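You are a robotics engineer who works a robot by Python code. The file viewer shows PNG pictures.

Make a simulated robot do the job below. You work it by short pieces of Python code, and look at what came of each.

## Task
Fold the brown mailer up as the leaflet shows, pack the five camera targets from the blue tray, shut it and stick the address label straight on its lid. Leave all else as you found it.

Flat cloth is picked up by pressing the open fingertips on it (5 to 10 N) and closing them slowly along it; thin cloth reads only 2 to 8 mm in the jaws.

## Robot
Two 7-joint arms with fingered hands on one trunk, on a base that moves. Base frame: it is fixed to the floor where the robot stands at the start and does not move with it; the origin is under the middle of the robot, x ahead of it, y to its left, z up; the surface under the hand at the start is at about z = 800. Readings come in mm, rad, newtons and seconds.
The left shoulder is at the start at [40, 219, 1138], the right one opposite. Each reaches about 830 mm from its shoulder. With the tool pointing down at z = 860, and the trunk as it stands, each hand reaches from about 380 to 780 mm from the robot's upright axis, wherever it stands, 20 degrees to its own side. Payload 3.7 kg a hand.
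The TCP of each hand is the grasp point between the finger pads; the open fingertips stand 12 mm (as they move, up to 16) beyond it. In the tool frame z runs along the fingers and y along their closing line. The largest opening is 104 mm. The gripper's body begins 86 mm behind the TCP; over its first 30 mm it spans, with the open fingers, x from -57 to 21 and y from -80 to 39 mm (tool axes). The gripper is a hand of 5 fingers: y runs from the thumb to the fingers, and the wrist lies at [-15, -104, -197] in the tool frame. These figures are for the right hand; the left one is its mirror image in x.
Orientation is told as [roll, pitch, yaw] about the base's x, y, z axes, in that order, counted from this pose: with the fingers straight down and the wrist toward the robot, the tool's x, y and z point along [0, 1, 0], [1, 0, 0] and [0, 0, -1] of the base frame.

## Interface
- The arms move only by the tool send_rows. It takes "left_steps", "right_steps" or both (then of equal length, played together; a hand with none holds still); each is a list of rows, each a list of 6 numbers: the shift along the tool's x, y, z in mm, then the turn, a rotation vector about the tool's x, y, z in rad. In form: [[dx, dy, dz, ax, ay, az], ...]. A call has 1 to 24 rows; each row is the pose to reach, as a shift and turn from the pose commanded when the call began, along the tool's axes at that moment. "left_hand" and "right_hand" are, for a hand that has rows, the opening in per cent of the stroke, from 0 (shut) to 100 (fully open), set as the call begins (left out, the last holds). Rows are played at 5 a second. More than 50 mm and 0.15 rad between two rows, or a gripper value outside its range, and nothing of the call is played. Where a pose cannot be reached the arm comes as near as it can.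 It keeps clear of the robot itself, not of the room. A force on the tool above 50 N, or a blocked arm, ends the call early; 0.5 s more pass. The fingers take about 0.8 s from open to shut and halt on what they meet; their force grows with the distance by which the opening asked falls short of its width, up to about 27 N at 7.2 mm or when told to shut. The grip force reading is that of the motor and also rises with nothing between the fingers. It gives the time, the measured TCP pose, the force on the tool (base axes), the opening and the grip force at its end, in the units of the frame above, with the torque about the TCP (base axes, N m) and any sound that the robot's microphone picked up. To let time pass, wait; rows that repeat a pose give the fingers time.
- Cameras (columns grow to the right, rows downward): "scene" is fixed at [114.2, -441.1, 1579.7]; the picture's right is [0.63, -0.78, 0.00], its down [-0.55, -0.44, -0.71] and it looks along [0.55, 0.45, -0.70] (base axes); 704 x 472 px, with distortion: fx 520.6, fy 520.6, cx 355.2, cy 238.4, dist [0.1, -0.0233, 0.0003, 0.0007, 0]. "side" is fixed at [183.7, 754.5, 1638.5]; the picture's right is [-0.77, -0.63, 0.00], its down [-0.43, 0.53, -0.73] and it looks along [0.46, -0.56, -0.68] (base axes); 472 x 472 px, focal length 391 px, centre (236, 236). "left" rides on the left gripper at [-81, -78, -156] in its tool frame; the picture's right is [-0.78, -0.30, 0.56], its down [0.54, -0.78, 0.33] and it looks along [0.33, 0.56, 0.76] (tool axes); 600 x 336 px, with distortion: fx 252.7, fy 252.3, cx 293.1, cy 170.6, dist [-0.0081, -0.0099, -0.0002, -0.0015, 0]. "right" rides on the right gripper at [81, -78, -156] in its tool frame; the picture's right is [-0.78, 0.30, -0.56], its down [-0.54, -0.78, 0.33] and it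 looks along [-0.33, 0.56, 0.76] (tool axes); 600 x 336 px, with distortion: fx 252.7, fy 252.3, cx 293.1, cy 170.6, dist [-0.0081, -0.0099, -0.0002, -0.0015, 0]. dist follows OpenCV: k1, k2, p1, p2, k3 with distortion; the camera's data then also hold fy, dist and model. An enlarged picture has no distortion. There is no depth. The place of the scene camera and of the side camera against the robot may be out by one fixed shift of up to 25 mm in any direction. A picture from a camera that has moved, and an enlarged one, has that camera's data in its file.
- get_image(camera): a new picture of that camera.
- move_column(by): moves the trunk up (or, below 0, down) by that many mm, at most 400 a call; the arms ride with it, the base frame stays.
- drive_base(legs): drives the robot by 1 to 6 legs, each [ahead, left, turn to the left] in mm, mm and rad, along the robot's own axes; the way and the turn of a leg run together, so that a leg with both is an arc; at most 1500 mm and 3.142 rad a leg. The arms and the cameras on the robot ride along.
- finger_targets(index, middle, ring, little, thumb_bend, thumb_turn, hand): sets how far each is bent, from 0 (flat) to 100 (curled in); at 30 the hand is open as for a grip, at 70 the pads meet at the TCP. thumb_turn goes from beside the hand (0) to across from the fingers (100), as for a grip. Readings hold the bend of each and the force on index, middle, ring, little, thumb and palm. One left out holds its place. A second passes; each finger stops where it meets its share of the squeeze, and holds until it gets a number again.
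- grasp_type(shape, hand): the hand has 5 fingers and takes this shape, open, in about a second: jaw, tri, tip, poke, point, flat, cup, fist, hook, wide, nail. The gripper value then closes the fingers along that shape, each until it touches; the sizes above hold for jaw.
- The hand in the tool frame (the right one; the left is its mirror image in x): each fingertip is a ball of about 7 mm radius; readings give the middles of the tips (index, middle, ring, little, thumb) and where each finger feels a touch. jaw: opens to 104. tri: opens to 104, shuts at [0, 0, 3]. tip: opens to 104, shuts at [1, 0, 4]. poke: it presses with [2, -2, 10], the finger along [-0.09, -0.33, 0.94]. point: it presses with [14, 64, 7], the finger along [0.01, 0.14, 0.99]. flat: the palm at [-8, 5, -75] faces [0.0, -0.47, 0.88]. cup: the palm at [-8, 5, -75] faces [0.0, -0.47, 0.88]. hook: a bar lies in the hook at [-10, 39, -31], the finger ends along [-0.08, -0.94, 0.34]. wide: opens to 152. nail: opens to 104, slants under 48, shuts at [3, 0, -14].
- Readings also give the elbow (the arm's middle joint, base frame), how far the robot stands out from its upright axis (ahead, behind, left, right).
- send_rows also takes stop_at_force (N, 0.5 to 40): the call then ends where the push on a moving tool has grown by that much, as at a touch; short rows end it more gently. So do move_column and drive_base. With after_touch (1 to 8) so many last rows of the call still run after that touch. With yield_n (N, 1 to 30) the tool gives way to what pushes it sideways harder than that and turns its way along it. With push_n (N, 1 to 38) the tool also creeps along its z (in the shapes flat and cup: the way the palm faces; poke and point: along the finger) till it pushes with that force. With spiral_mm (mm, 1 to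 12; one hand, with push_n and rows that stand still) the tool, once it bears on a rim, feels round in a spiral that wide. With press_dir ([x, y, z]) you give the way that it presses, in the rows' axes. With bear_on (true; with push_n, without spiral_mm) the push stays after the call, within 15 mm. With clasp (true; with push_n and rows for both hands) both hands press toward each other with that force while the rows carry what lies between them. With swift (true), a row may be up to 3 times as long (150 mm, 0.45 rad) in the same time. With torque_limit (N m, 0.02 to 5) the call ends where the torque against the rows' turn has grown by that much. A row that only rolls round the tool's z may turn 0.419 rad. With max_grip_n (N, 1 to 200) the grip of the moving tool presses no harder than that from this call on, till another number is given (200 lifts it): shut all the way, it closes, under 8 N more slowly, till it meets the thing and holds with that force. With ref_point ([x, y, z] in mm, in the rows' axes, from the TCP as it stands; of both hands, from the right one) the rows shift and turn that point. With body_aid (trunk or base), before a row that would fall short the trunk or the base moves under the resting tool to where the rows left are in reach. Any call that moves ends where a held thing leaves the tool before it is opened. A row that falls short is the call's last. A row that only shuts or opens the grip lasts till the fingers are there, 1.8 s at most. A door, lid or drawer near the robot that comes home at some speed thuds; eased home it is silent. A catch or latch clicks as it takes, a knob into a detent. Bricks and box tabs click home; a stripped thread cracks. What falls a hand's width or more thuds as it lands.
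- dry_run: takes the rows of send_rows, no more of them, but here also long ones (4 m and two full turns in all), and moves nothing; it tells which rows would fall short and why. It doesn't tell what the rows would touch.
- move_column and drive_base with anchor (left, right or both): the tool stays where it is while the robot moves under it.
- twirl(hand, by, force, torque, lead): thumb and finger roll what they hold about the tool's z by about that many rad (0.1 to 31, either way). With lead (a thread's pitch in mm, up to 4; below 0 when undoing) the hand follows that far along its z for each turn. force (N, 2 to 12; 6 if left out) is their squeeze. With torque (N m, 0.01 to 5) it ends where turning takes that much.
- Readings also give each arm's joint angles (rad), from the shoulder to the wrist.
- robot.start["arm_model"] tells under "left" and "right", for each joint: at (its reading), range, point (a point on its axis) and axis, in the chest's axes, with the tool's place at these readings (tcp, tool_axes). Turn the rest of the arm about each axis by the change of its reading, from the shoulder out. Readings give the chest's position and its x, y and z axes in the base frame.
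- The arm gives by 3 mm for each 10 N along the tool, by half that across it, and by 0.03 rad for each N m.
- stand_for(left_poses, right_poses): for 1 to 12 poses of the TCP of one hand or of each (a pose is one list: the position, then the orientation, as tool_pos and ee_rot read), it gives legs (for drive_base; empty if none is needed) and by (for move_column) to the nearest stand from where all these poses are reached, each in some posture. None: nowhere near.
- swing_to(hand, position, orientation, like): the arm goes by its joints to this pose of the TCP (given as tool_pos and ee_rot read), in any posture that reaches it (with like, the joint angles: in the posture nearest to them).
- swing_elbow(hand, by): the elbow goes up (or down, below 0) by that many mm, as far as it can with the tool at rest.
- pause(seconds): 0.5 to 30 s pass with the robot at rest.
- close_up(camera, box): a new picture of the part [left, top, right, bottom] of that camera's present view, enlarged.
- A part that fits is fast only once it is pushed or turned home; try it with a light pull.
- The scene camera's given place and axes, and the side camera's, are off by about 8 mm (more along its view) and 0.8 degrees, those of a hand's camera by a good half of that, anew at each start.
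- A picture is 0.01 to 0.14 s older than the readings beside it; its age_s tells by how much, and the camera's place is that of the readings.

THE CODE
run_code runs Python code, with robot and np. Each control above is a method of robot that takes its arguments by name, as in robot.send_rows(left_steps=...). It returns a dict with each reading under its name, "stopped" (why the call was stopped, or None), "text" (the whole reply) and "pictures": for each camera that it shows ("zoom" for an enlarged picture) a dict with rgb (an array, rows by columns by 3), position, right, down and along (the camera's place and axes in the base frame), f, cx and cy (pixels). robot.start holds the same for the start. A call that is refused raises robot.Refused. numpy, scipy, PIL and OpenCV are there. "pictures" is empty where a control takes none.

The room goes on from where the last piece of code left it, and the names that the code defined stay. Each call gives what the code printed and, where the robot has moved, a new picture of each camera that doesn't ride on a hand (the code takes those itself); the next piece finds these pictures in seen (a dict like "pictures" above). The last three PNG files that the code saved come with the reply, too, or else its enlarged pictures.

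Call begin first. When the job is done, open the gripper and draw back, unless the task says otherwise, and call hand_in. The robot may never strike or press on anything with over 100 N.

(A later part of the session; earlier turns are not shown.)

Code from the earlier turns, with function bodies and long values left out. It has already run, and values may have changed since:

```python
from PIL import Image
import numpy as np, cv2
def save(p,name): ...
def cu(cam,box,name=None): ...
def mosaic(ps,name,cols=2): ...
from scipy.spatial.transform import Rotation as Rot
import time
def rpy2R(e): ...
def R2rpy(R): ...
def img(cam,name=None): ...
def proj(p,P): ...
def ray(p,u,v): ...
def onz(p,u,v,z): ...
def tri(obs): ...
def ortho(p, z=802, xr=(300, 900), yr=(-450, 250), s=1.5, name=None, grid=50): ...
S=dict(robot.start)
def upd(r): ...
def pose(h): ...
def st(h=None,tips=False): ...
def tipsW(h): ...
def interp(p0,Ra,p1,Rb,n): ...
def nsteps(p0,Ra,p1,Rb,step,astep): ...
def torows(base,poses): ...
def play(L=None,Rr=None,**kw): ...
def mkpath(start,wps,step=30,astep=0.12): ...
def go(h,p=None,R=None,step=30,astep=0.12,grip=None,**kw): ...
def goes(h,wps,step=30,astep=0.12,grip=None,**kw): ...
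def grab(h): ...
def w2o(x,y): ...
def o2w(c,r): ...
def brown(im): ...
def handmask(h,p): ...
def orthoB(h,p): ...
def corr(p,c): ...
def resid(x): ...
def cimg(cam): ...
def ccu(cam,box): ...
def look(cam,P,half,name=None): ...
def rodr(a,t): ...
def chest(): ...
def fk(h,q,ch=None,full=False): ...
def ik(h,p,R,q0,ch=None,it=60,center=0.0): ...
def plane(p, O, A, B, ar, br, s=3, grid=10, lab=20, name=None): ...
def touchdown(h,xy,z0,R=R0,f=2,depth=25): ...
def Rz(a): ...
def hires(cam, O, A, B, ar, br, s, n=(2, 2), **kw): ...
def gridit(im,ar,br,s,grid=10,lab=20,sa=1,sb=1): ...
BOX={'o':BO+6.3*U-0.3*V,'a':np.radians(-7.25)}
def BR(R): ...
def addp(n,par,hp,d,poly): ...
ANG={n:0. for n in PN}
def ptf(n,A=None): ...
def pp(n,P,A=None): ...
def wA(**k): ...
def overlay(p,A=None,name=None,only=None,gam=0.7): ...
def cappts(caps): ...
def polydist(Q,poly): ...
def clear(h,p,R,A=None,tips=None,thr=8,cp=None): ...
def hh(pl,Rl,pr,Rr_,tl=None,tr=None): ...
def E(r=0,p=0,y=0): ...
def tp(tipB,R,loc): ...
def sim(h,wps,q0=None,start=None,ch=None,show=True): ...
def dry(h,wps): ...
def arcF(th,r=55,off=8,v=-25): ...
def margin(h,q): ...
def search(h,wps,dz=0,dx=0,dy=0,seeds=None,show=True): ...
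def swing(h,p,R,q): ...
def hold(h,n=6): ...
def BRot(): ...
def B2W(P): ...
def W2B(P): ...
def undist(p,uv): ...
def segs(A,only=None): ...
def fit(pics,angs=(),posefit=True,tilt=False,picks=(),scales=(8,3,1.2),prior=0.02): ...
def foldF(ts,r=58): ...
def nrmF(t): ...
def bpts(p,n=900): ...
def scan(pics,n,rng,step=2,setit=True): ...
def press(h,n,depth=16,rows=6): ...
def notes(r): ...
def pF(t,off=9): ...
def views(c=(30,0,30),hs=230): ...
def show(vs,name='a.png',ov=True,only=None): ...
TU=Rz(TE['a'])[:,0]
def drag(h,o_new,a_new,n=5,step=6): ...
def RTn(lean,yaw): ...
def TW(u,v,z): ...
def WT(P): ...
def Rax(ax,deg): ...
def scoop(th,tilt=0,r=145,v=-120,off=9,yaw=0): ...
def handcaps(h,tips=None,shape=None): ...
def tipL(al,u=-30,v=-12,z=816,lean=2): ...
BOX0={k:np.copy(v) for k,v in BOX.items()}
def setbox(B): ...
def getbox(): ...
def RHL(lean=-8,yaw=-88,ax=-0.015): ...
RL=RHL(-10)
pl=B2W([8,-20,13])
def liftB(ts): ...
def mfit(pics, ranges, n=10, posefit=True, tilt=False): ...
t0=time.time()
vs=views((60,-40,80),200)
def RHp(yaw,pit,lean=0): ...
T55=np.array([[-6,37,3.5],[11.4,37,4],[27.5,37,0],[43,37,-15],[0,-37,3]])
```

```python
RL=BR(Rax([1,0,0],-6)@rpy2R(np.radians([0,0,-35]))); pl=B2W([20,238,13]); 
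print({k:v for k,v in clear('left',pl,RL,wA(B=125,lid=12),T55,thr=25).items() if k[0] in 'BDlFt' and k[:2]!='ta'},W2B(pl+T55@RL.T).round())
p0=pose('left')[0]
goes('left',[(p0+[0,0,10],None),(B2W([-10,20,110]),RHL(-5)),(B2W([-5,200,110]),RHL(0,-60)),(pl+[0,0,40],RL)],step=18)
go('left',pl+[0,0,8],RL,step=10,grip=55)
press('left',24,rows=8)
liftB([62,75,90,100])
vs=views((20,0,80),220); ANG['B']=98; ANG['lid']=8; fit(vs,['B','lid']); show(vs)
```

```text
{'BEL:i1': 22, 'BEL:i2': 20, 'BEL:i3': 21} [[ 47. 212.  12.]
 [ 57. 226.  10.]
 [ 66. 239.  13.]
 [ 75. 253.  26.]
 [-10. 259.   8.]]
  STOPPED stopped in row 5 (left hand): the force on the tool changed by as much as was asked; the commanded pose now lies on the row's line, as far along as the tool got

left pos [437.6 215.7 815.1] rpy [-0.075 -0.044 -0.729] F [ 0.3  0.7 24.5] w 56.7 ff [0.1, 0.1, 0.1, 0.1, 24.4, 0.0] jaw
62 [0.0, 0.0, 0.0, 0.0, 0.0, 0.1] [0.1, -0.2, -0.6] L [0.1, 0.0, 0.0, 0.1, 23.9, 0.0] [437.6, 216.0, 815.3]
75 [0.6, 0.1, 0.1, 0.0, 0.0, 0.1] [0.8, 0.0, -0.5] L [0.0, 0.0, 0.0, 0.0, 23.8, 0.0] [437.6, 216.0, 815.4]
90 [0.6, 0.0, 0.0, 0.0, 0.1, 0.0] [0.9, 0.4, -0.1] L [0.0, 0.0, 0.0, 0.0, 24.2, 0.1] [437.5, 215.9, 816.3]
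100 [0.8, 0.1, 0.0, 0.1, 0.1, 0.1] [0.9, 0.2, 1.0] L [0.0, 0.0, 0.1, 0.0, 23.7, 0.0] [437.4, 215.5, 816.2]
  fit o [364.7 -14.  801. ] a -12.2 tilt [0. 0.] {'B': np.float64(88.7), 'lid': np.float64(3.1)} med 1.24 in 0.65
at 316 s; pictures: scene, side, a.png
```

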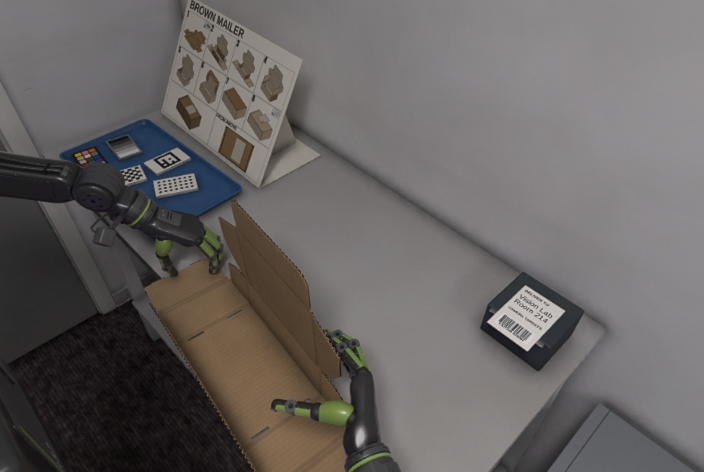

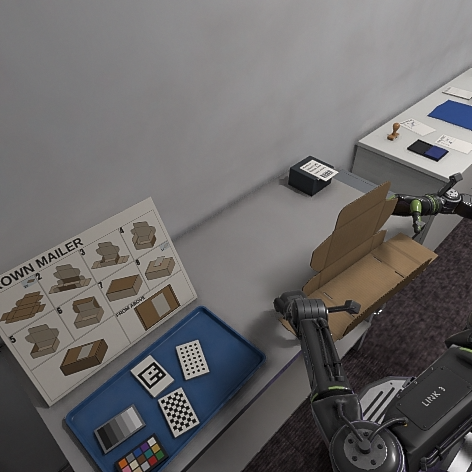

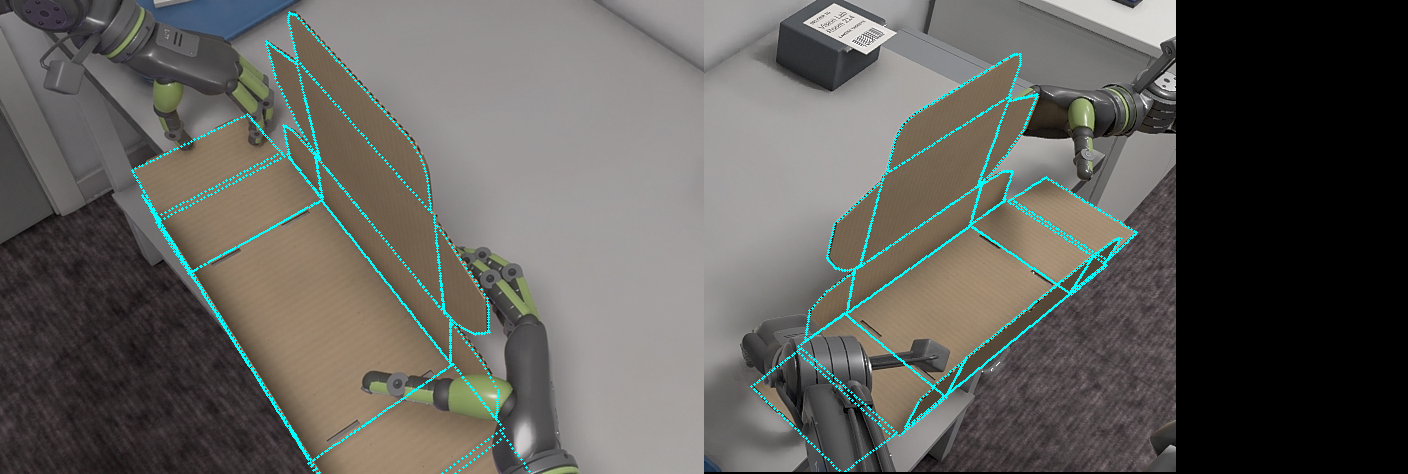

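```python
Bc=getbox(); BOX['o'][:2]=[389,-16.5]; BOX['a']=np.radians(-6.9)
goes('right',[scoop(t,15,v=-118) for t in (85,70,58)]+[scoop(56,15,v=-220)],step=8)
go('right',pose('right')[0]+[-30,-110,60],None,step=20)
setbox(Bc); ANG['B']=60; ANG['lid']=1
p0=pose('left')[0]; go('left',p0+[0,0,14],None,step=5); go('left',p0+[0,0,110],None,step=20,grip=100)
vs=views((20,0,80),220); fit(vs,['B','lid','F']); print(WT(BOX['o']))
RL=RTn(-12,-89); w=[(B2W([-5,120,110]),RL),(B2W([-5,0,110]),RL),(B2W([-5,0,19]),RL)]
print(clear('left',*w[-1],thr=12))
goes('left',w,step=18)
for du in range(10,120,10):
    c=clear('left',w[-1][0]+du*TU,RL,thr=1); c={k:v for k,v in c.items() if k[0]=='B'}
    if c: print(du,c); break
```

```text
fit o [365.  -14.6 801. ] a -12.13 tilt [0. 0.] {'B': np.float64(60.2), 'lid': np.float64(0.8), 'F': np.float64(84.9)} med 1.04 in 0.7
[ 9.38693376e-03 -1.70044888e+01  8.01000000e+02]
{'base:i3': 7, 'base:m3': 10, 'base:t3': 7, 'table:i3': 11, 'table:m3': 12, 'table:t3': 10}
50 {'B:l3': 0, 'B:r3': -1}
at 333 s; pictures: scene, side, 430_zoom.png, 432_zoom.png
```

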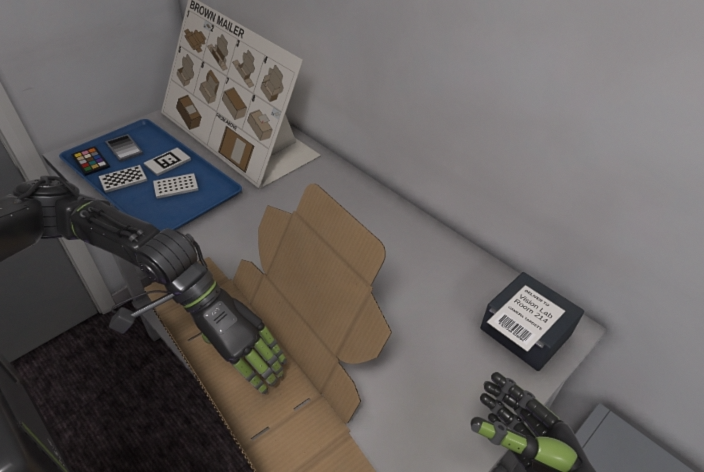

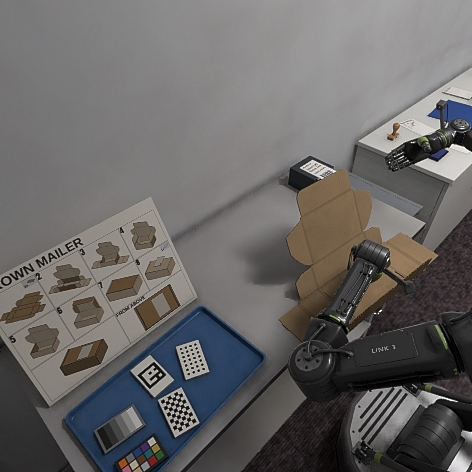

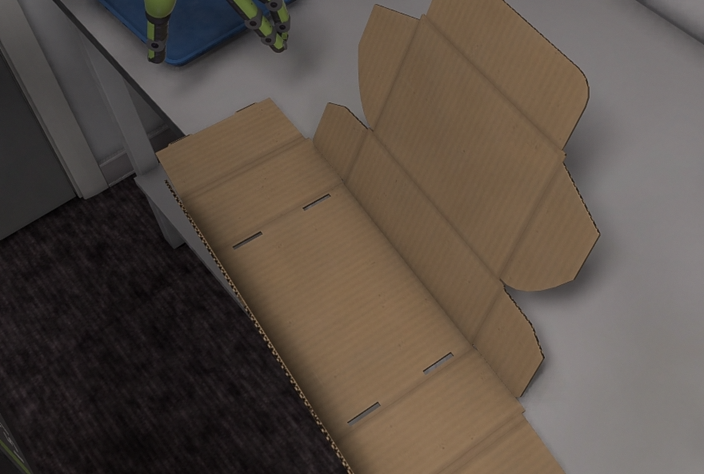

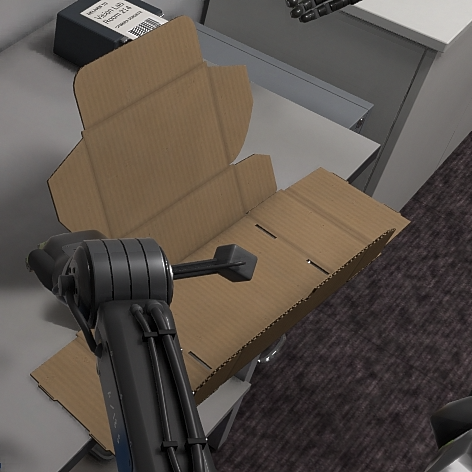

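```python
def views(c=(30,0,30),hs=230):
    v=[look('scene',B2W(c),hs),look('side',B2W(c),hs+60)]; Image.fromarray(np.zeros((8,8,3),np.uint8)).save('a.png'); return v
RL=RTn(-14,-104)
w=[(TW(20,-15,821),RL),(TW(105,-15,821),RL)]; print(dry('left',w))
goes('left',w,step=5); st('left')
BOX['o']=TW(50,-15,801); BOX['a']=np.radians(-7)
vs=views((20,0,80),220); fit(vs,['B','lid','F']); print(WT(BOX['o'])); show(vs)
```

```text
every row is in reach
left pos [471.  -22.9 821.8] rpy [ 0.237  0.059 -1.914] F [-0.2  0.8  0.3] w 103.9 ff [0.0, 0.0, 0.2, 0.0, 0.4, 0.0] jaw
  fit o [406.9 -24.5 801. ] a -8.48 tilt [0. 0.] {'B': np.float64(55.9), 'lid': np.float64(-0.1), 'F': np.float64(84.3)} med 0.97 in 0.69
[ 42.70985707 -22.51670618 801.        ]
at 338 s; pictures: scene, side, a.png
```

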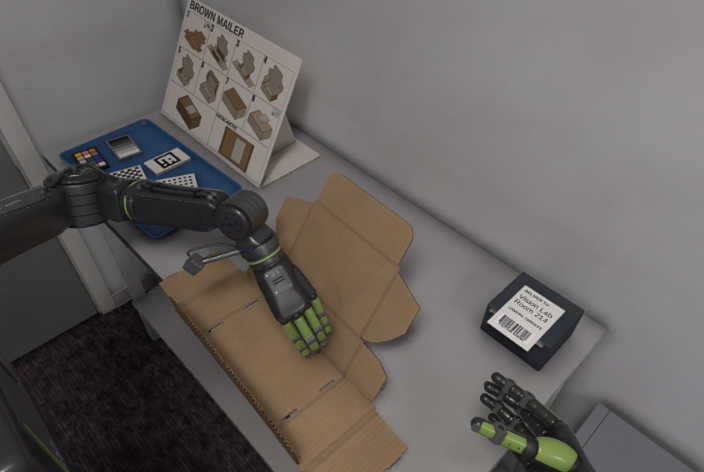

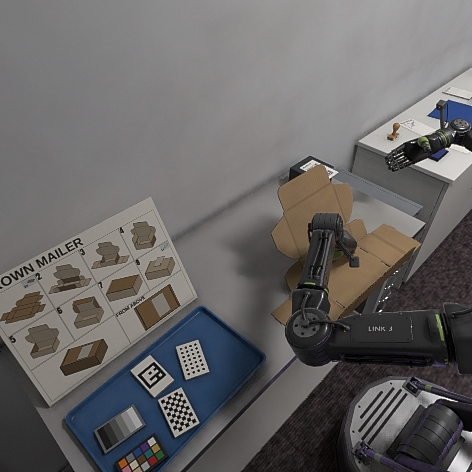

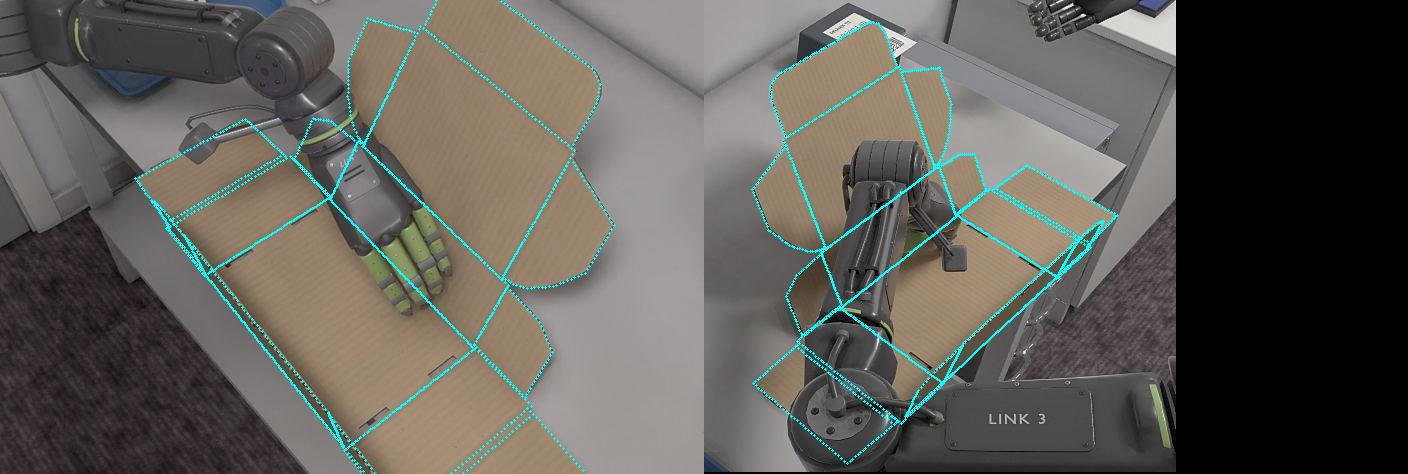

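```python
goes('left',[(TW(125,-17,822),RTn(-14,-101)),(TW(150,-15,822),RTn(-14,-101))],step=5)
goes('left',[(TW(120,-15,826),None),(TW(85,0,920),RTn(-5,-85))],step=15)
BOX['o']=TW(88,-22,801); BOX['a']=np.radians(-6); ANG['B']=59
vs=views((20,0,80),220); fit(vs,['B','lid','F']); print(WT(BOX['o']))
def balance(h,n,it=5):
    for k in range(it):
        f=S[h+'_finger forces']; a=sum(f[:4]); b=f[4]
        if abs(a-b)<0.3*(a+b): break
        ax=0.012*np.sign(b-a)*(1.5 if min(a,b)<0.5 else 0.7)
        upd(robot.send_rows(**{h+'_steps':[[0,0,0,float(ax),0,0]]*3},push_n=n,press_dir=[float(x) for x in pose(h)[1].T@[0,0,-1]]))
    print('  balanced',S[h+'_finger forces'],S[h+'_wrist_force'])
RL=BR(Rax([1,0,0],-7)@rpy2R(np.radians([0,0,-22])))@Rot.from_rotvec([0.035,0,0]).as_matrix(); pl=B2W([0,234,13]); T90=np.array(S['left_fingertips'])*[1,0.92,1]
print({k:v for k,v in clear('left',pl,RL,wA(B=125,lid=12),T90,thr=25).items() if k[0] in 'BDlFt' and k[:2]!='ta'},W2B(pl+T90@RL.T).round())
goes('left',[(B2W([0,200,120]),RHL(0,-50)),(pl+[0,0,50],RL),(pl+[0,0,8],RL)],step=18,grip=90)
press('left',10); balance('left',10); upd(robot.send_rows(left_steps=[[0]*6]*6,push_n=24)); balance('left',24)
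upd(robot.grasp_type(shape='flat',hand='right')); FL=np.array(S['right_fingertips'])
def behind(th,r=125,v=-35,off=9,ang=20):
    # flat right hand behind the lid, tips on its outer face
    Rs=np.array([[1,0,0],[0,0,-1],[0,1,0.]]).T
    Q=Rax([0,-1,0],th); R=BR(Q@Rax([1,0,0],39+ang)@Rs)
    return tp(np.array([71.7,0,0])+Q@[r,v,-off],R,FL[1]),R
ws=[behind(60,v=-215,off=25),behind(60,off=25),behind(80),behind(100),behind(128)]
for w,t in zip(ws,[60,60,80,100,124]): print(t,clear('right',*w,wA(B=t,lid=3),FL,thr=15))
print(dry('right',ws)); sim('right',ws);
```

```text
fit o [450.3 -32.8 801. ] a -5.61 tilt [0. 0.] {'B': np.float64(54.4), 'lid': np.float64(0.4), 'F': np.float64(83.6)} med 0.89 in 0.78
[ 86.74294249 -26.35869496 801.        ]
{'BEL:i1': 23, 'BEL:i2': 20, 'BEL:i3': 21} [[ 47. 208.  11.]
 [ 55. 223.   8.]
 [ 61. 238.  11.]
 [ 65. 256.  28.]
 [-52. 254.   9.]]
  STOPPED stopped in row 4 (left hand): the force on the tool changed by as much as was asked; the commanded pose now lies on the row's line, as far along as the tool got

left pos [475.1 198.3 814.7] rpy [-0.11  -0.027 -0.485] F [-2.4  2.1  9. ] w 92.1 ff [0.1, 8.9, 0.1, 0.0, 0.5, 0.1] jaw
  balanced [0.0, 5.1, 0.0, 0.0, 4.7, 0.1] [-0.1, 0.8, 10.3]
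  balanced [0.1, 9.3, 0.0, 0.0, 14.8, 0.1] [1.0, 2.4, 24.2]
60 {}
60 {'lid:r3': 14, 'DR:t1': 13}
80 {'B:l2': 14, 'B:l3': 4, 'lid:i2': 11, 'lid:i3': 6, 'lid:l2': 11, 'lid:l3': 0, 'lid:m1': 9, 'lid:m2': 5, 'lid:m3': 4, 'lid:r1': 5, 'lid:r2': 0, 'lid:r3': -2, 'lid:t2': 4, 'lid:t3': 5, 'DR:m1': 14, 'DR:palm': 8, 'DR:r1': 10, 'DR:t1': -3, 'DR:t2': 2, 'DR:t3': 4}
100 {'B:l2': 14, 'B:l3': 4, 'lid:i2': 11, 'lid:i3': 6, 'lid:l2': 11, 'lid:l3': 0, 'lid:m1': 9, 'lid:m2': 5, 'lid:m3': 4, 'lid:r1': 5, 'lid:r2': 0, 'lid:r3': -2, 'lid:t2': 4, 'lid:t3': 5, 'DR:m1': 14, 'DR:palm': 8, 'DR:r1': 10, 'DR:t1': -3, 'DR:t2': 2, 'DR:t3': 4}
124 {'B:l2': 10, 'B:l3': 2, 'lid:i1': 7, 'lid:i2': 1, 'lid:i3': -5, 'lid:l2': 5, 'lid:l3': -6, 'lid:m1': 0, 'lid:m2': -4, 'lid:m3': -5, 'lid:r1': -2, 'lid:r2': -7, 'lid:r3': -8, 'lid:t2': -6, 'lid:t3': -8, 'DR:i1': 7, 'DR:l1': 11, 'DR:m1': 5, 'DR:palm': 0, 'DR:r1': 3, 'DR:r2': 14, 'DR:t1': -13, 'DR:t2': -9, 'DR:t3': -8}
right hand would fall short: row 1, 2, 3 (row 1: joint 6 at its end (1 is at the shoulder); short by 54.0 mm and 0.367 rad; another posture of the arm reaches the last pose; with body_aid the robot looks for a place from which the rows are in reach)
    [ 1.19  0.4  -0.49  0.06  2.23 -1.98  0.32] 50.3 0.362 elbow [ 286. -372. 1014.]
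    [ 1.    0.2  -0.45  0.46  2.2  -1.87  0.41] 38.7 0.072 elbow [ 285. -314.  954.]
    [ 1.09  0.33 -1.01  0.58  2.6  -1.82 -0.01] 0.0 0.0 elbow [ 283. -346.  974.]
    [ 0.88  0.46 -0.74  1.03  2.33 -1.69 -0.13] 0.0 0.0 elbow [ 236. -381.  933.]
    [ 0.66  0.58 -0.62  1.42  2.13 -1.53 -0.46] 0.0 0.0 elbow [ 179. -409.  902.]
at 357 s; pictures: scene, side, a.png
```

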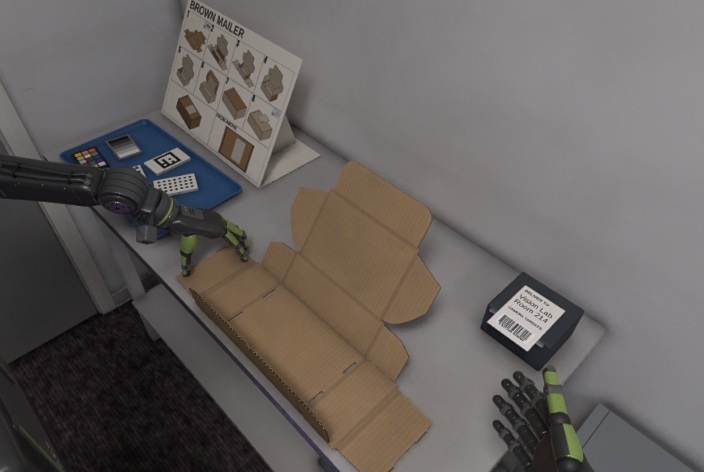

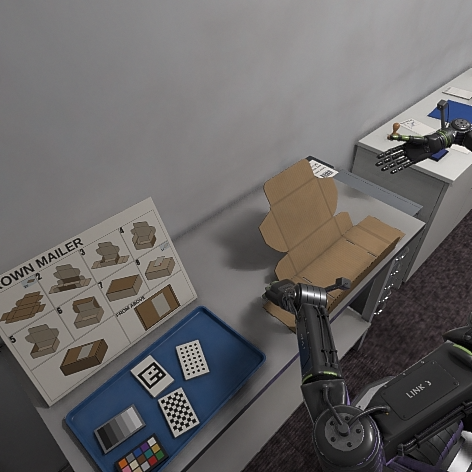

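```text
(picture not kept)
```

```python
def bh(t,**k):
    a=np.interp(t,[55,95,125],[-22,-3,0]); return behind(t,**{**dict(r=135,v=np.interp(t,[55,95],[-120,-100]),ang=a,off=np.interp(t,[55,95],[24,12])),**k})
ws=[bh(50,v=-215,off=35),bh(50,off=35),bh(60),bh(80),bh(100),bh(126)]
for w,t in zip(ws,[54,54,60,80,98,122]): print(t,clear('right',*w,wA(B=t,lid=3),FL,thr=5))
d=dry('right',ws); print(d); assert d.startswith('every')
goes('right',ws[:2],step=12)
for t in (60,70,80,90,100):
    go('right',*bh(t),step=6,astep=0.05); print(t,S['right_finger forces'],'L',S['left_finger forces'])
vs=views((20,0,80),220); ANG['B']=96; ANG['lid']=6; mfit(vs,{'B':(80,106),'lid':(0,15)},n=2); show(vs)
```

```text
54 {}
54 {'DR:m1': 5, 'DR:r1': 5, 'DR:t2': -3, 'DR:t3': -2}
60 {'DR:i1': -7, 'DR:i2': -1, 'DR:l2': 2, 'DR:l3': -5, 'DR:m1': -9, 'DR:m2': -3, 'DR:r1': -7, 'DR:r2': -8, 'DR:r3': 1, 'DR:t3': 3}
80 {'DR:i1': -8, 'DR:i2': 0, 'DR:l2': -1, 'DR:l3': -7, 'DR:m1': -9, 'DR:m2': -3, 'DR:r1': -8, 'DR:r2': -8, 'DR:r3': -2, 'DR:t3': 1}
98 {'lid:i3': 2, 'lid:m2': 3, 'lid:m3': 1, 'lid:r3': -4, 'DR:i1': -8, 'DR:i2': -3, 'DR:i3': 0, 'DR:l2': -5, 'DR:l3': -8, 'DR:m1': -9, 'DR:m2': -7, 'DR:m3': -1, 'DR:r1': -5, 'DR:r2': -9, 'DR:r3': -8, 'DR:t3': 4}
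122 {'lid:i3': -1, 'lid:m2': 1, 'lid:m3': -3, 'lid:r3': -5, 'DR:i1': -9, 'DR:i2': -6, 'DR:i3': -5, 'DR:l2': -6, 'DR:l3': -6, 'DR:m1': -8, 'DR:m2': -9, 'DR:m3': -5, 'DR:r1': -3, 'DR:r2': -6, 'DR:r3': -7}
every row is in reach
60 [0.0, 0.0, 0.0, 0.0, 0.6, 0.0] L [0.1, 10.1, 0.0, 0.1, 14.8, 0.1]
70 [0.0, 0.0, 0.0, 0.0, 1.9, 0.0] L [0.0, 9.3, 0.0, 0.1, 15.7, 0.0]
80 [0.0, 0.1, 0.1, 0.0, 3.4, 0.0] L [0.0, 10.4, 0.0, 0.0, 14.6, 0.0]
90 [0.1, 0.0, 0.1, 0.4, 2.3, 0.0] L [0.0, 9.8, 0.0, 0.0, 15.5, 0.0]
100 [0.0, 0.0, 0.0, 0.0, 2.1, 0.0] L [0.0, 10.8, 0.0, 0.0, 14.2, 0.0]
  fit o [450.1 -33.8 801. ] a -5.5 tilt [0. 0.] {'B': np.float64(100.6), 'lid': np.float64(4.5)} med 1.0 in 0.69
at 370 s; pictures: scene, side, a.png
```

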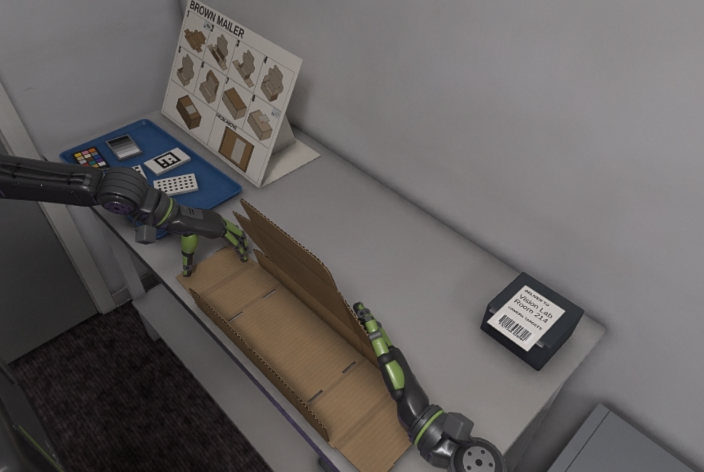

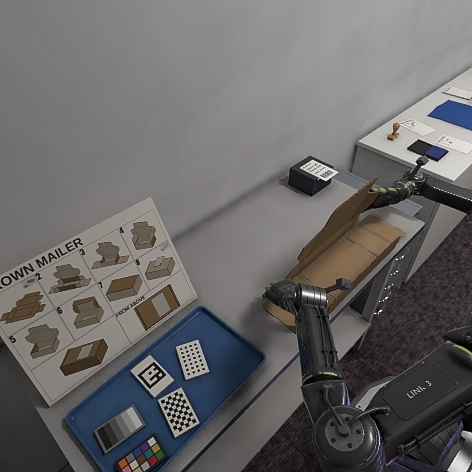

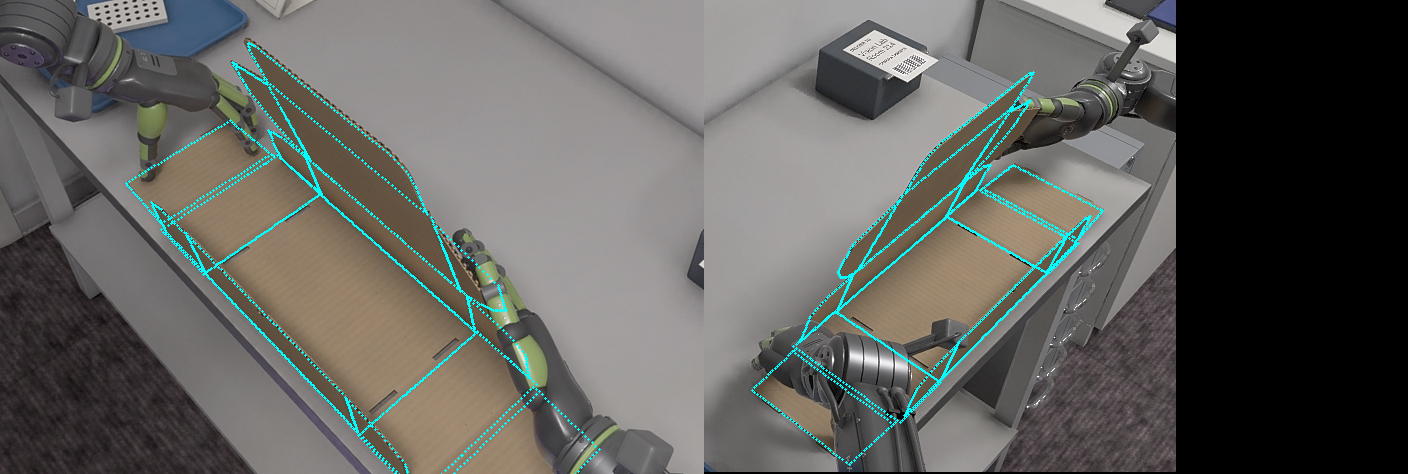

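```python
for t in (110,119,126):
    go('right',*bh(t),step=6,astep=0.05); print(t,S['right_finger forces'],'L',S['left_finger forces'])
vs=views((0,0,80),220); ANG['B']=124; mfit(vs,{'B':(110,135),'lid':(0,15)},n=2); a=overlay(vs[0])
upd(robot.pause(seconds=2))
goes('right',[bh(t) for t in (115,105,95,85,75)],step=8,astep=0.06)
vs=views((20,0,80),220); ANG['B']=92; mfit(vs,{'B':(80,106),'lid':(-3,12),'F':(75,90),'DR':(0,20)},n=2); mosaic([a,overlay(vs[0])],'a.png')
```

```text
110 [0.0, 0.0, 0.0, 0.0, 1.2, 0.0] L [0.0, 10.2, 0.1, 0.0, 15.3, 0.1]
119 [0.0, 0.0, 0.0, 0.1, 1.9, 0.0] L [0.0, 10.2, 0.0, 0.0, 15.3, 0.0]
126 [0.0, 0.0, 0.0, 0.1, 0.9, 0.0] L [0.1, 10.0, 0.1, 0.0, 15.7, 0.1]
  fit o [448.5 -33.7 801. ] a -6.03 tilt [0. 0.] {'B': np.float64(124.9), 'lid': np.float64(4.9)} med 0.99 in 0.69
  fit o [448.1 -33.1 801. ] a -5.92 tilt [0. 0.] {'B': np.float64(93.0), 'lid': np.float64(1.8), 'F': np.float64(84.0), 'DR': np.float64(3.5)} med 1.03 in 0.75
at 381 s; pictures: scene, side, a.png
```

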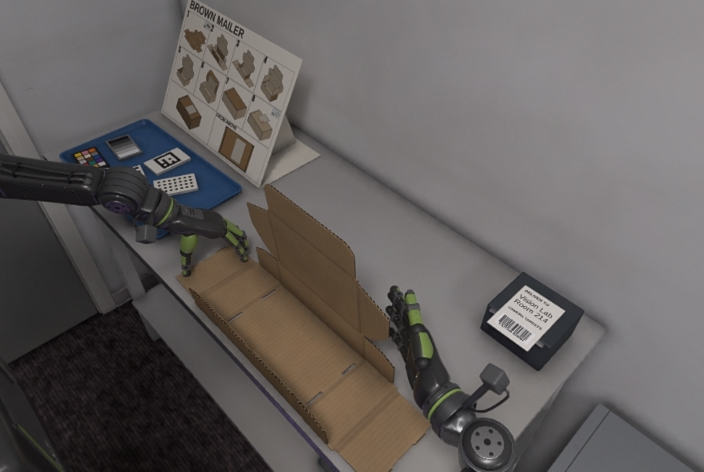

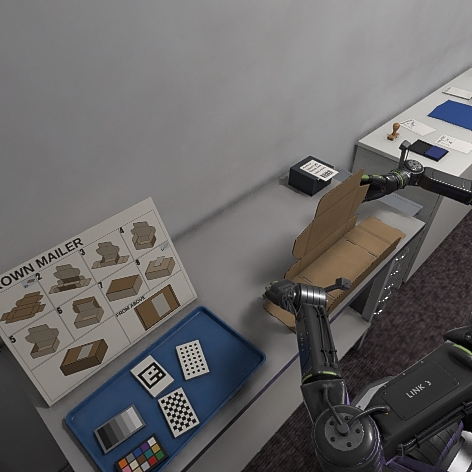

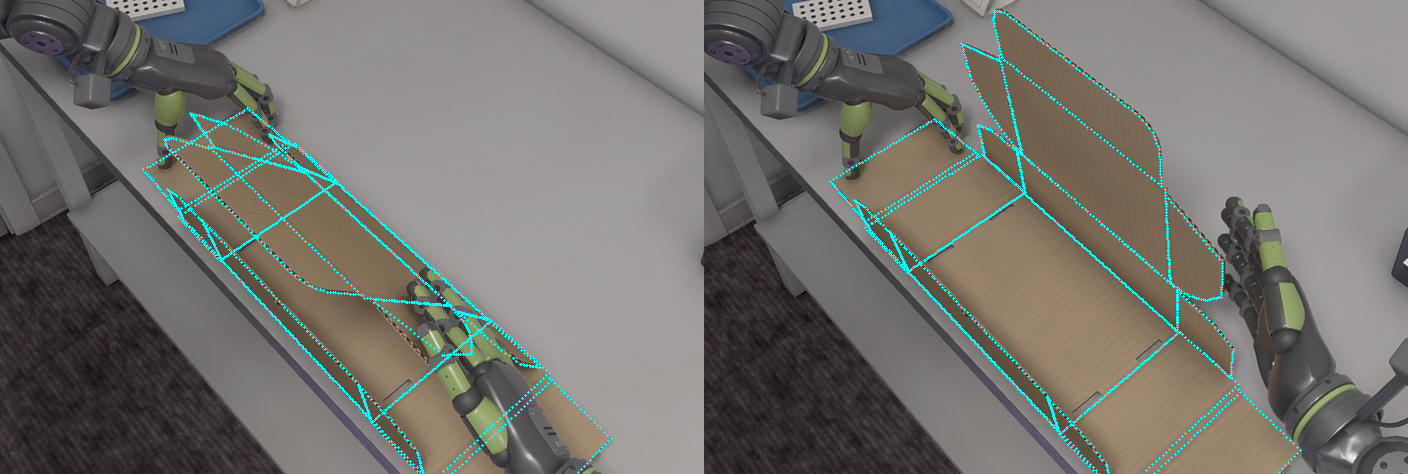

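```python
goes('right',[bh(75,v=-230)],step=15)
goes('right',[(B2W([40,-310,190]),E(0,-30,70))],step=25)
upd(robot.grasp_type(shape='poke',hand='right')); PK=np.array(S['right_fingertips']); print(PK[0])
def pk(t,off=9,v=85):
    R=E(0,np.interp(t,[84,126],[-15,-8]),40); return tp(arcF(t,r=np.interp(t,[84,126],[60,56]),off=off,v=v),R,PK[0]),R
top=(pk(80,20)[0]+[0,0,70],pk(80)[1])
ws=[(B2W([-90,-150,150]),top[1]),top,pk(82,18),pk(90),pk(105),pk(126)]
for w,t in zip(ws,[84,84,84,90,105,126]): print(t,clear('right',*w,wA(F=t),PK,thr=12),hh(*pose('left'),*w,None,PK))
d=dry('right',ws); print(d); sim('right',ws);
```

```text
[1.8 4.8 3.3]
84 {} (309, 'cam', 'i1')
84 {} (77, 'cam', 'i1')
84 {'F:i2': 10, 'F:i3': 11, 'F:m1': 12} (86, 'cam', 'palm')
90 {'F:i2': 0, 'F:i3': 1} (86, 'cam', 'palm')
105 {'F:i2': 3, 'F:i3': 1} (89, 'cam', 'palm')
126 {'F:i2': 7, 'F:i3': 1} (98, 'cam', 'palm')
right hand would fall short: row 1, 2, 3 (row 1: joint 4 at its end (1 is at the shoulder); short by 18.0 mm and 0.052 rad; another posture of the arm reaches the last pose; with body_aid the robot looks for a place from which the rows are in reach)
    [ 0.72  1.03 -0.55  2.48  1.13 -1.23  0.47] 17.3 0.041 elbow [ 114. -503.  989.]
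    [ 1.15  0.2  -1.32  2.32  0.5  -1.61  1.1 ] 0.0 0.0 elbow [ 302. -305.  984.]
    [ 1.05  0.27 -1.48  2.26  0.31 -1.45  1.13] 0.0 0.0 elbow [ 281. -323.  955.]
    [ 1.08  0.28 -1.46  2.21  0.37 -1.41  1.1 ] 0.0 0.0 elbow [ 285. -325.  963.]
    [ 1.11  0.27 -1.44  2.15  0.46 -1.38  1.06] 0.0 0.0 elbow [ 290. -325.  973.]
    [ 1.14  0.26 -1.43  2.05  0.56 -1.34  1.01] 0.0 0.0 elbow [ 296. -322.  982.]
at 388 s; pictures: scene, side
```

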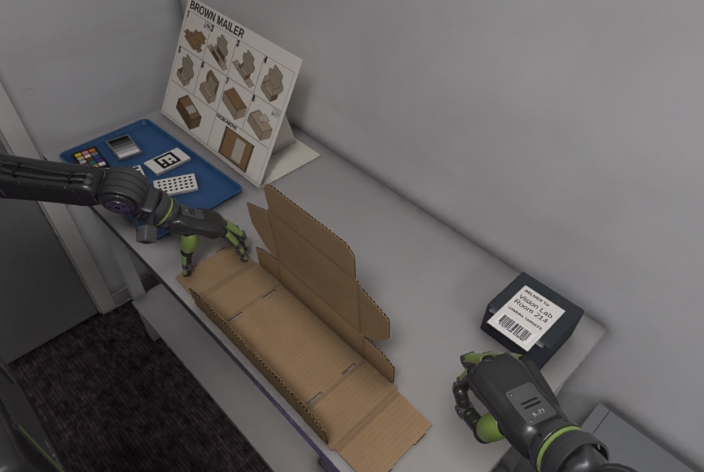

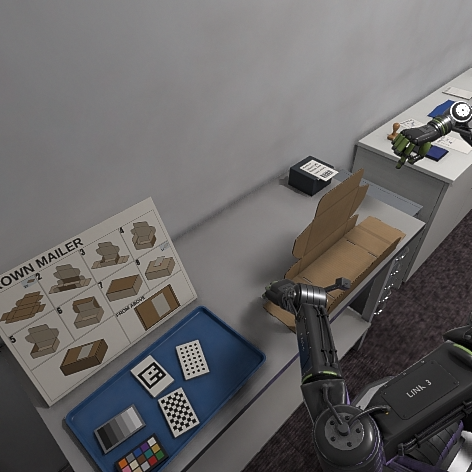

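```python
def chk(h,wps,A=None,tips=None,thr=10,start=None,skip=()):
    cp=cappts(handcaps(h,tips)); out={}; o='left' if h=='right' else 'right'; hm=999
    for p,R in mkpath(start or pose(h),wps,12,0.08):
        for k,v in clear(h,p,R,A,thr=thr,cp=cp).items():
            k=k.split(':')[0]
            if k not in skip: out[k]=min(out.get(k,99),v)
    for p,R in mkpath(start or pose(h),wps,40,0.3):
        hm=min(hm,(hh(p,R,*pose('right'),tips,None) if h=='left' else hh(*pose('left'),p,R,None,tips))[0])
    out['hands']=hm; return out
def safe(h,wps,thr=6,skip=(),step=22,**kw):
    c=chk(h,wps,thr=thr,skip=skip); d=dry(h,wps)
    if len(c)>1 or c['hands']<15 or not d.startswith('every'): print('NOT MOVED',h,c,d); raise RuntimeError('unsafe')
    r=goes(h,wps,step=step,**kw); e=np.linalg.norm(pose(h)[0]-wps[-1][0])
    if e>3 and not r['stopped']: go(h,*wps[-1]); e=np.linalg.norm(pose(h)[0]-wps[-1][0])
    if e>3: print('  off by',round(e,1))
R_=E(0,-5,50)
safe('right',[(B2W([-25,-270,125]),R_),(B2W([-45,-60,118]),R_),top,pk(82,18)])
for t in (90,100,110,120,125):
    go('right',*pk(t),step=4); print(t,S['right_finger forces'],'L',S['left_finger forces'])
vs=views((0,0,60),220); scan(vs,'F',(110,135),1); upd(robot.pause(seconds=1))
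goes('right',[pk(t) for t in (115,105,95,88)]+[pk(84,20),top],step=6)
vs=views((0,0,60),220); scan(vs,'F',(80,105),1); fit(vs,['F','B','lid'],scales=(2,1.2)); show(vs)
```

```text
90 [0.2, 0.1, 0.0, 0.0, 0.0, 0.1] L [0.1, 9.4, 0.1, 0.0, 17.3, 0.0]
100 [1.0, 0.0, 0.0, 0.0, 0.1, 0.0] L [0.0, 8.2, 0.0, 0.0, 18.2, 0.0]
110 [1.6, 0.0, 0.0, 0.1, 0.0, 0.1] L [0.1, 9.2, 0.0, 0.0, 17.5, 0.1]
120 [2.9, 0.0, 0.1, 0.1, 0.0, 0.1] L [0.1, 9.3, 0.0, 0.1, 16.8, 0.0]
125 [3.5, 0.0, 0.0, 0.1, 0.1, 0.0] L [0.1, 8.3, 0.0, 0.1, 17.6, 0.0]
  scan F 124.0 gain 105
  scan F 94.0 gain 119
  fit o [449.3 -33.9 801. ] a -5.4 tilt [0. 0.] {'F': np.float64(93.2), 'B': np.float64(91.9), 'lid': np.float64(2.8)} med 1.1 in 0.71
at 407 s; pictures: scene, side, a.png
```

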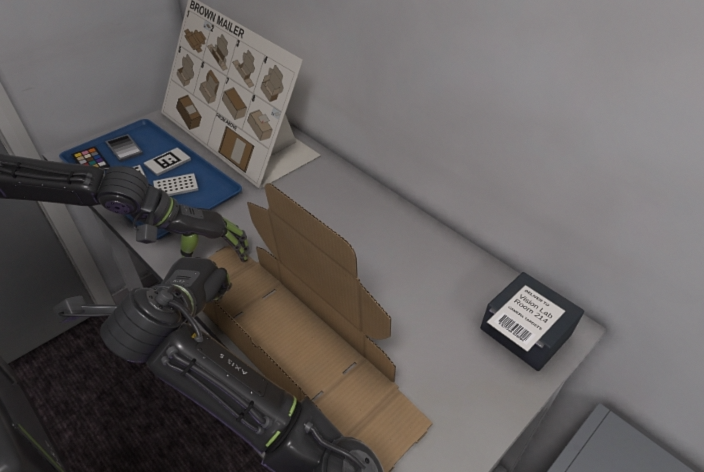

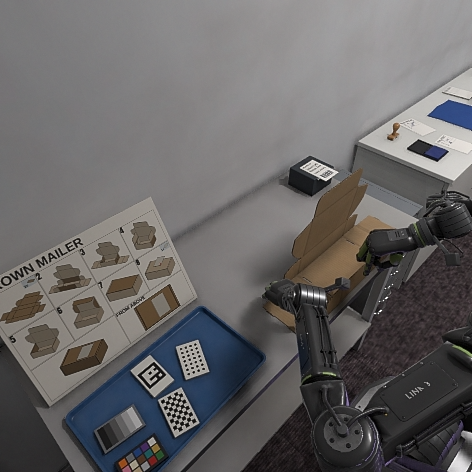

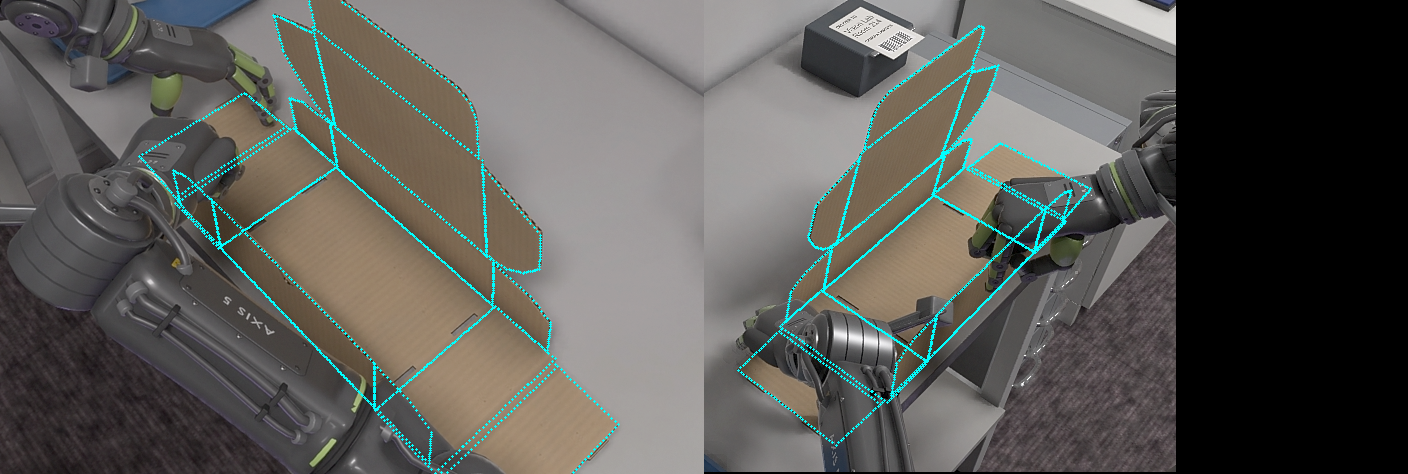

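```python
def RHR(lean=-5,yaw=88,ax=-0.0): return BR(Rax([0,1,0],lean)@rpy2R(np.radians([0,0,yaw])))@Rot.from_rotvec([ax,0,0]).as_matrix()
p0=pose('left')[0]; go('left',p0+[0,0,15],None,step=5); go('left',p0+[10,40,110],None,step=20)
safe('right',[(B2W([-25,-35,130]),RHR(-5,80))])
upd(robot.grasp_type(shape='jaw',hand='right'))
safe('right',[(B2W([-12,-25,110]),RHR()),(B2W([-12,-25,24]),RHR())],skip=('base','table'),step=15)
press('right',10); balance('right',10); upd(robot.send_rows(right_steps=[[0]*6]*5,push_n=17)); st('right')
upd(robot.grasp_type(shape='point',hand='left')); upd(robot.finger_targets(index=3,hand='left')); RODL=np.array(S['left_fingertips']); print(RODL)
def earpose(h,which,phi,r=52,off=9,z=40,T=None,yaw=None,pit=0):
    s=1 if h=='left' else -1; b=1 if which=='B' else -1; T=np.array(S[h+'_fingertips']) if T is None else T
    f=np.radians(phi); d=np.array([-b*np.sin(f),s*np.cos(f),0]); n=np.array([b*np.cos(f),s*np.sin(f),0])
    tip=np.array([b*71.7,s*112.5,z])+(r-0.06*phi+4)*d+off*n
    if yaw is None: yaw=np.interp(phi,[0,50,126],[92,88,75]) if b>0 else np.interp(phi,[0,60,126],[68,72,82])
    R=E(0,pit,-s*yaw); return tp(tip,R,T[0]),R
for wch in 'FB':
    ws=[earpose('left',wch,0,r=95,off=22),earpose('left',wch,0,off=22)]+[earpose('left',wch,t) for t in (0,30,60,90,125)]
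    for w,t in zip(ws,[0,0,0,30,60,90,125]): print(wch,t,clear('left',*w,wA(**{wch+'EL':t}),thr=10),hh(*w,*pose('right'))[0])
    print(dry('left',ws))
```

```text
STOPPED stopped in row 8 (right hand): the force on the tool changed by as much as was asked; the commanded pose now lies on the row's line, as far along as the tool got

right pos [435.  -57.6 812.4] rpy [-0.094 -0.021  1.441] F [-1.9 -1.9  9.4] w 96.2 ff [0.0, 8.9, 0.0, 0.1, 1.1, 0.1] jaw
  balanced [0.1, 4.4, 0.0, 0.0, 6.7, 0.0] [-0.8, -3.2, 11.2]
right pos [436.3 -57.8 812.2] rpy [-0.102 -0.023  1.443] F [-2.  -2.4 15.7] w 91.8 ff [0.0, 8.2, 0.0, 0.1, 8.5, 0.1] jaw
[[-10.9  94.  -20.7]
 [  8.6  -7.  -56.7]
 [ 24.1 -10.3 -62.9]
 [ 37.4 -10.5 -67.4]
 [-18.5  31.7 -26.9]]
F 0 {} 183
F 0 {} 145
F 0 {'FEL:i2': 6, 'FEL:i3': 3} 139
F 30 {'FEL:i2': 9, 'FEL:i3': 3} 124
F 60 {'FEL:i3': 2} 100
F 90 {'FEL:i2': 9, 'FEL:i3': 1} 74
F 125 {'FEL:i2': 6, 'FEL:i3': 0} 48
every row is in reach
B 0 {} 174
B 0 {} 135
B 0 {'BEL:i2': 3, 'BEL:i3': 2} 130
B 30 {'BEL:i2': 7, 'BEL:i3': 2} 118
B 60 {'BEL:i2': 9, 'BEL:i3': 2} 99
B 90 {'BEL:i2': 9, 'BEL:i3': 1} 73
B 125 {'BEL:i2': 8, 'BEL:i3': 0, 'DL:palm': 7} 45
every row is in reach
at 428 s; pictures: scene, side
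```

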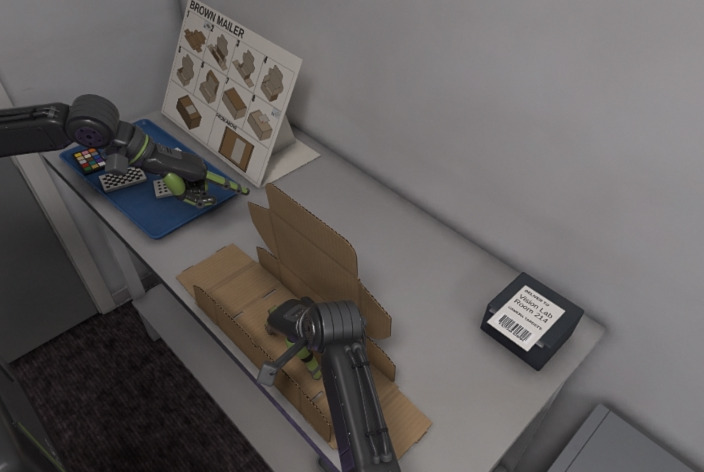

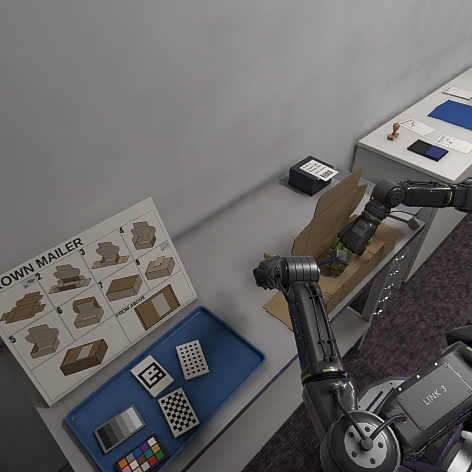

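```python
def ear(h,wch,end=122,z=34):
    k=wch+'E'+('L' if h=='left' else 'R'); e=lambda t,**a: earpose(h,wch,t,z=z,**a)
    a=e(0,r=98,off=24); safe(h,[(a[0]+[0,0,45],a[1]),a,e(0,off=22)],step=18)
    for ts in ([0,15,30],[45,60],[75,90],[100,110],[end]):
        goes(h,[e(t) for t in ts],step=5); f=S[h+'_finger forces'][0]; print(ts[-1],f,end=' | ')
        if f>5: print('high force'); break
    upd(robot.pause(seconds=1)); p1=cimg(h)
    p,R=pose(h); s=1 if h=='left' else -1
    goes(h,[e(t) for t in (110,98,86)]+[e(84,off=55)],step=6)
    ANG[k]=90; p2=cimg(h); return p1,p2
p1,p2=ear('left','F')
vs=[look('scene',B2W([0,100,40]),120),p2]; scan(vs,'FEL',(60,120),1)
show(vs+[p1],only=['FEL','F','BEL','base'])
```

```text
30 1.9 | 60 0.9 | 90 0.7 | 110 0.8 | 122 0.9 |   scan FEL 83.0 gain 39
at 448 s; pictures: scene, side, a.png
```

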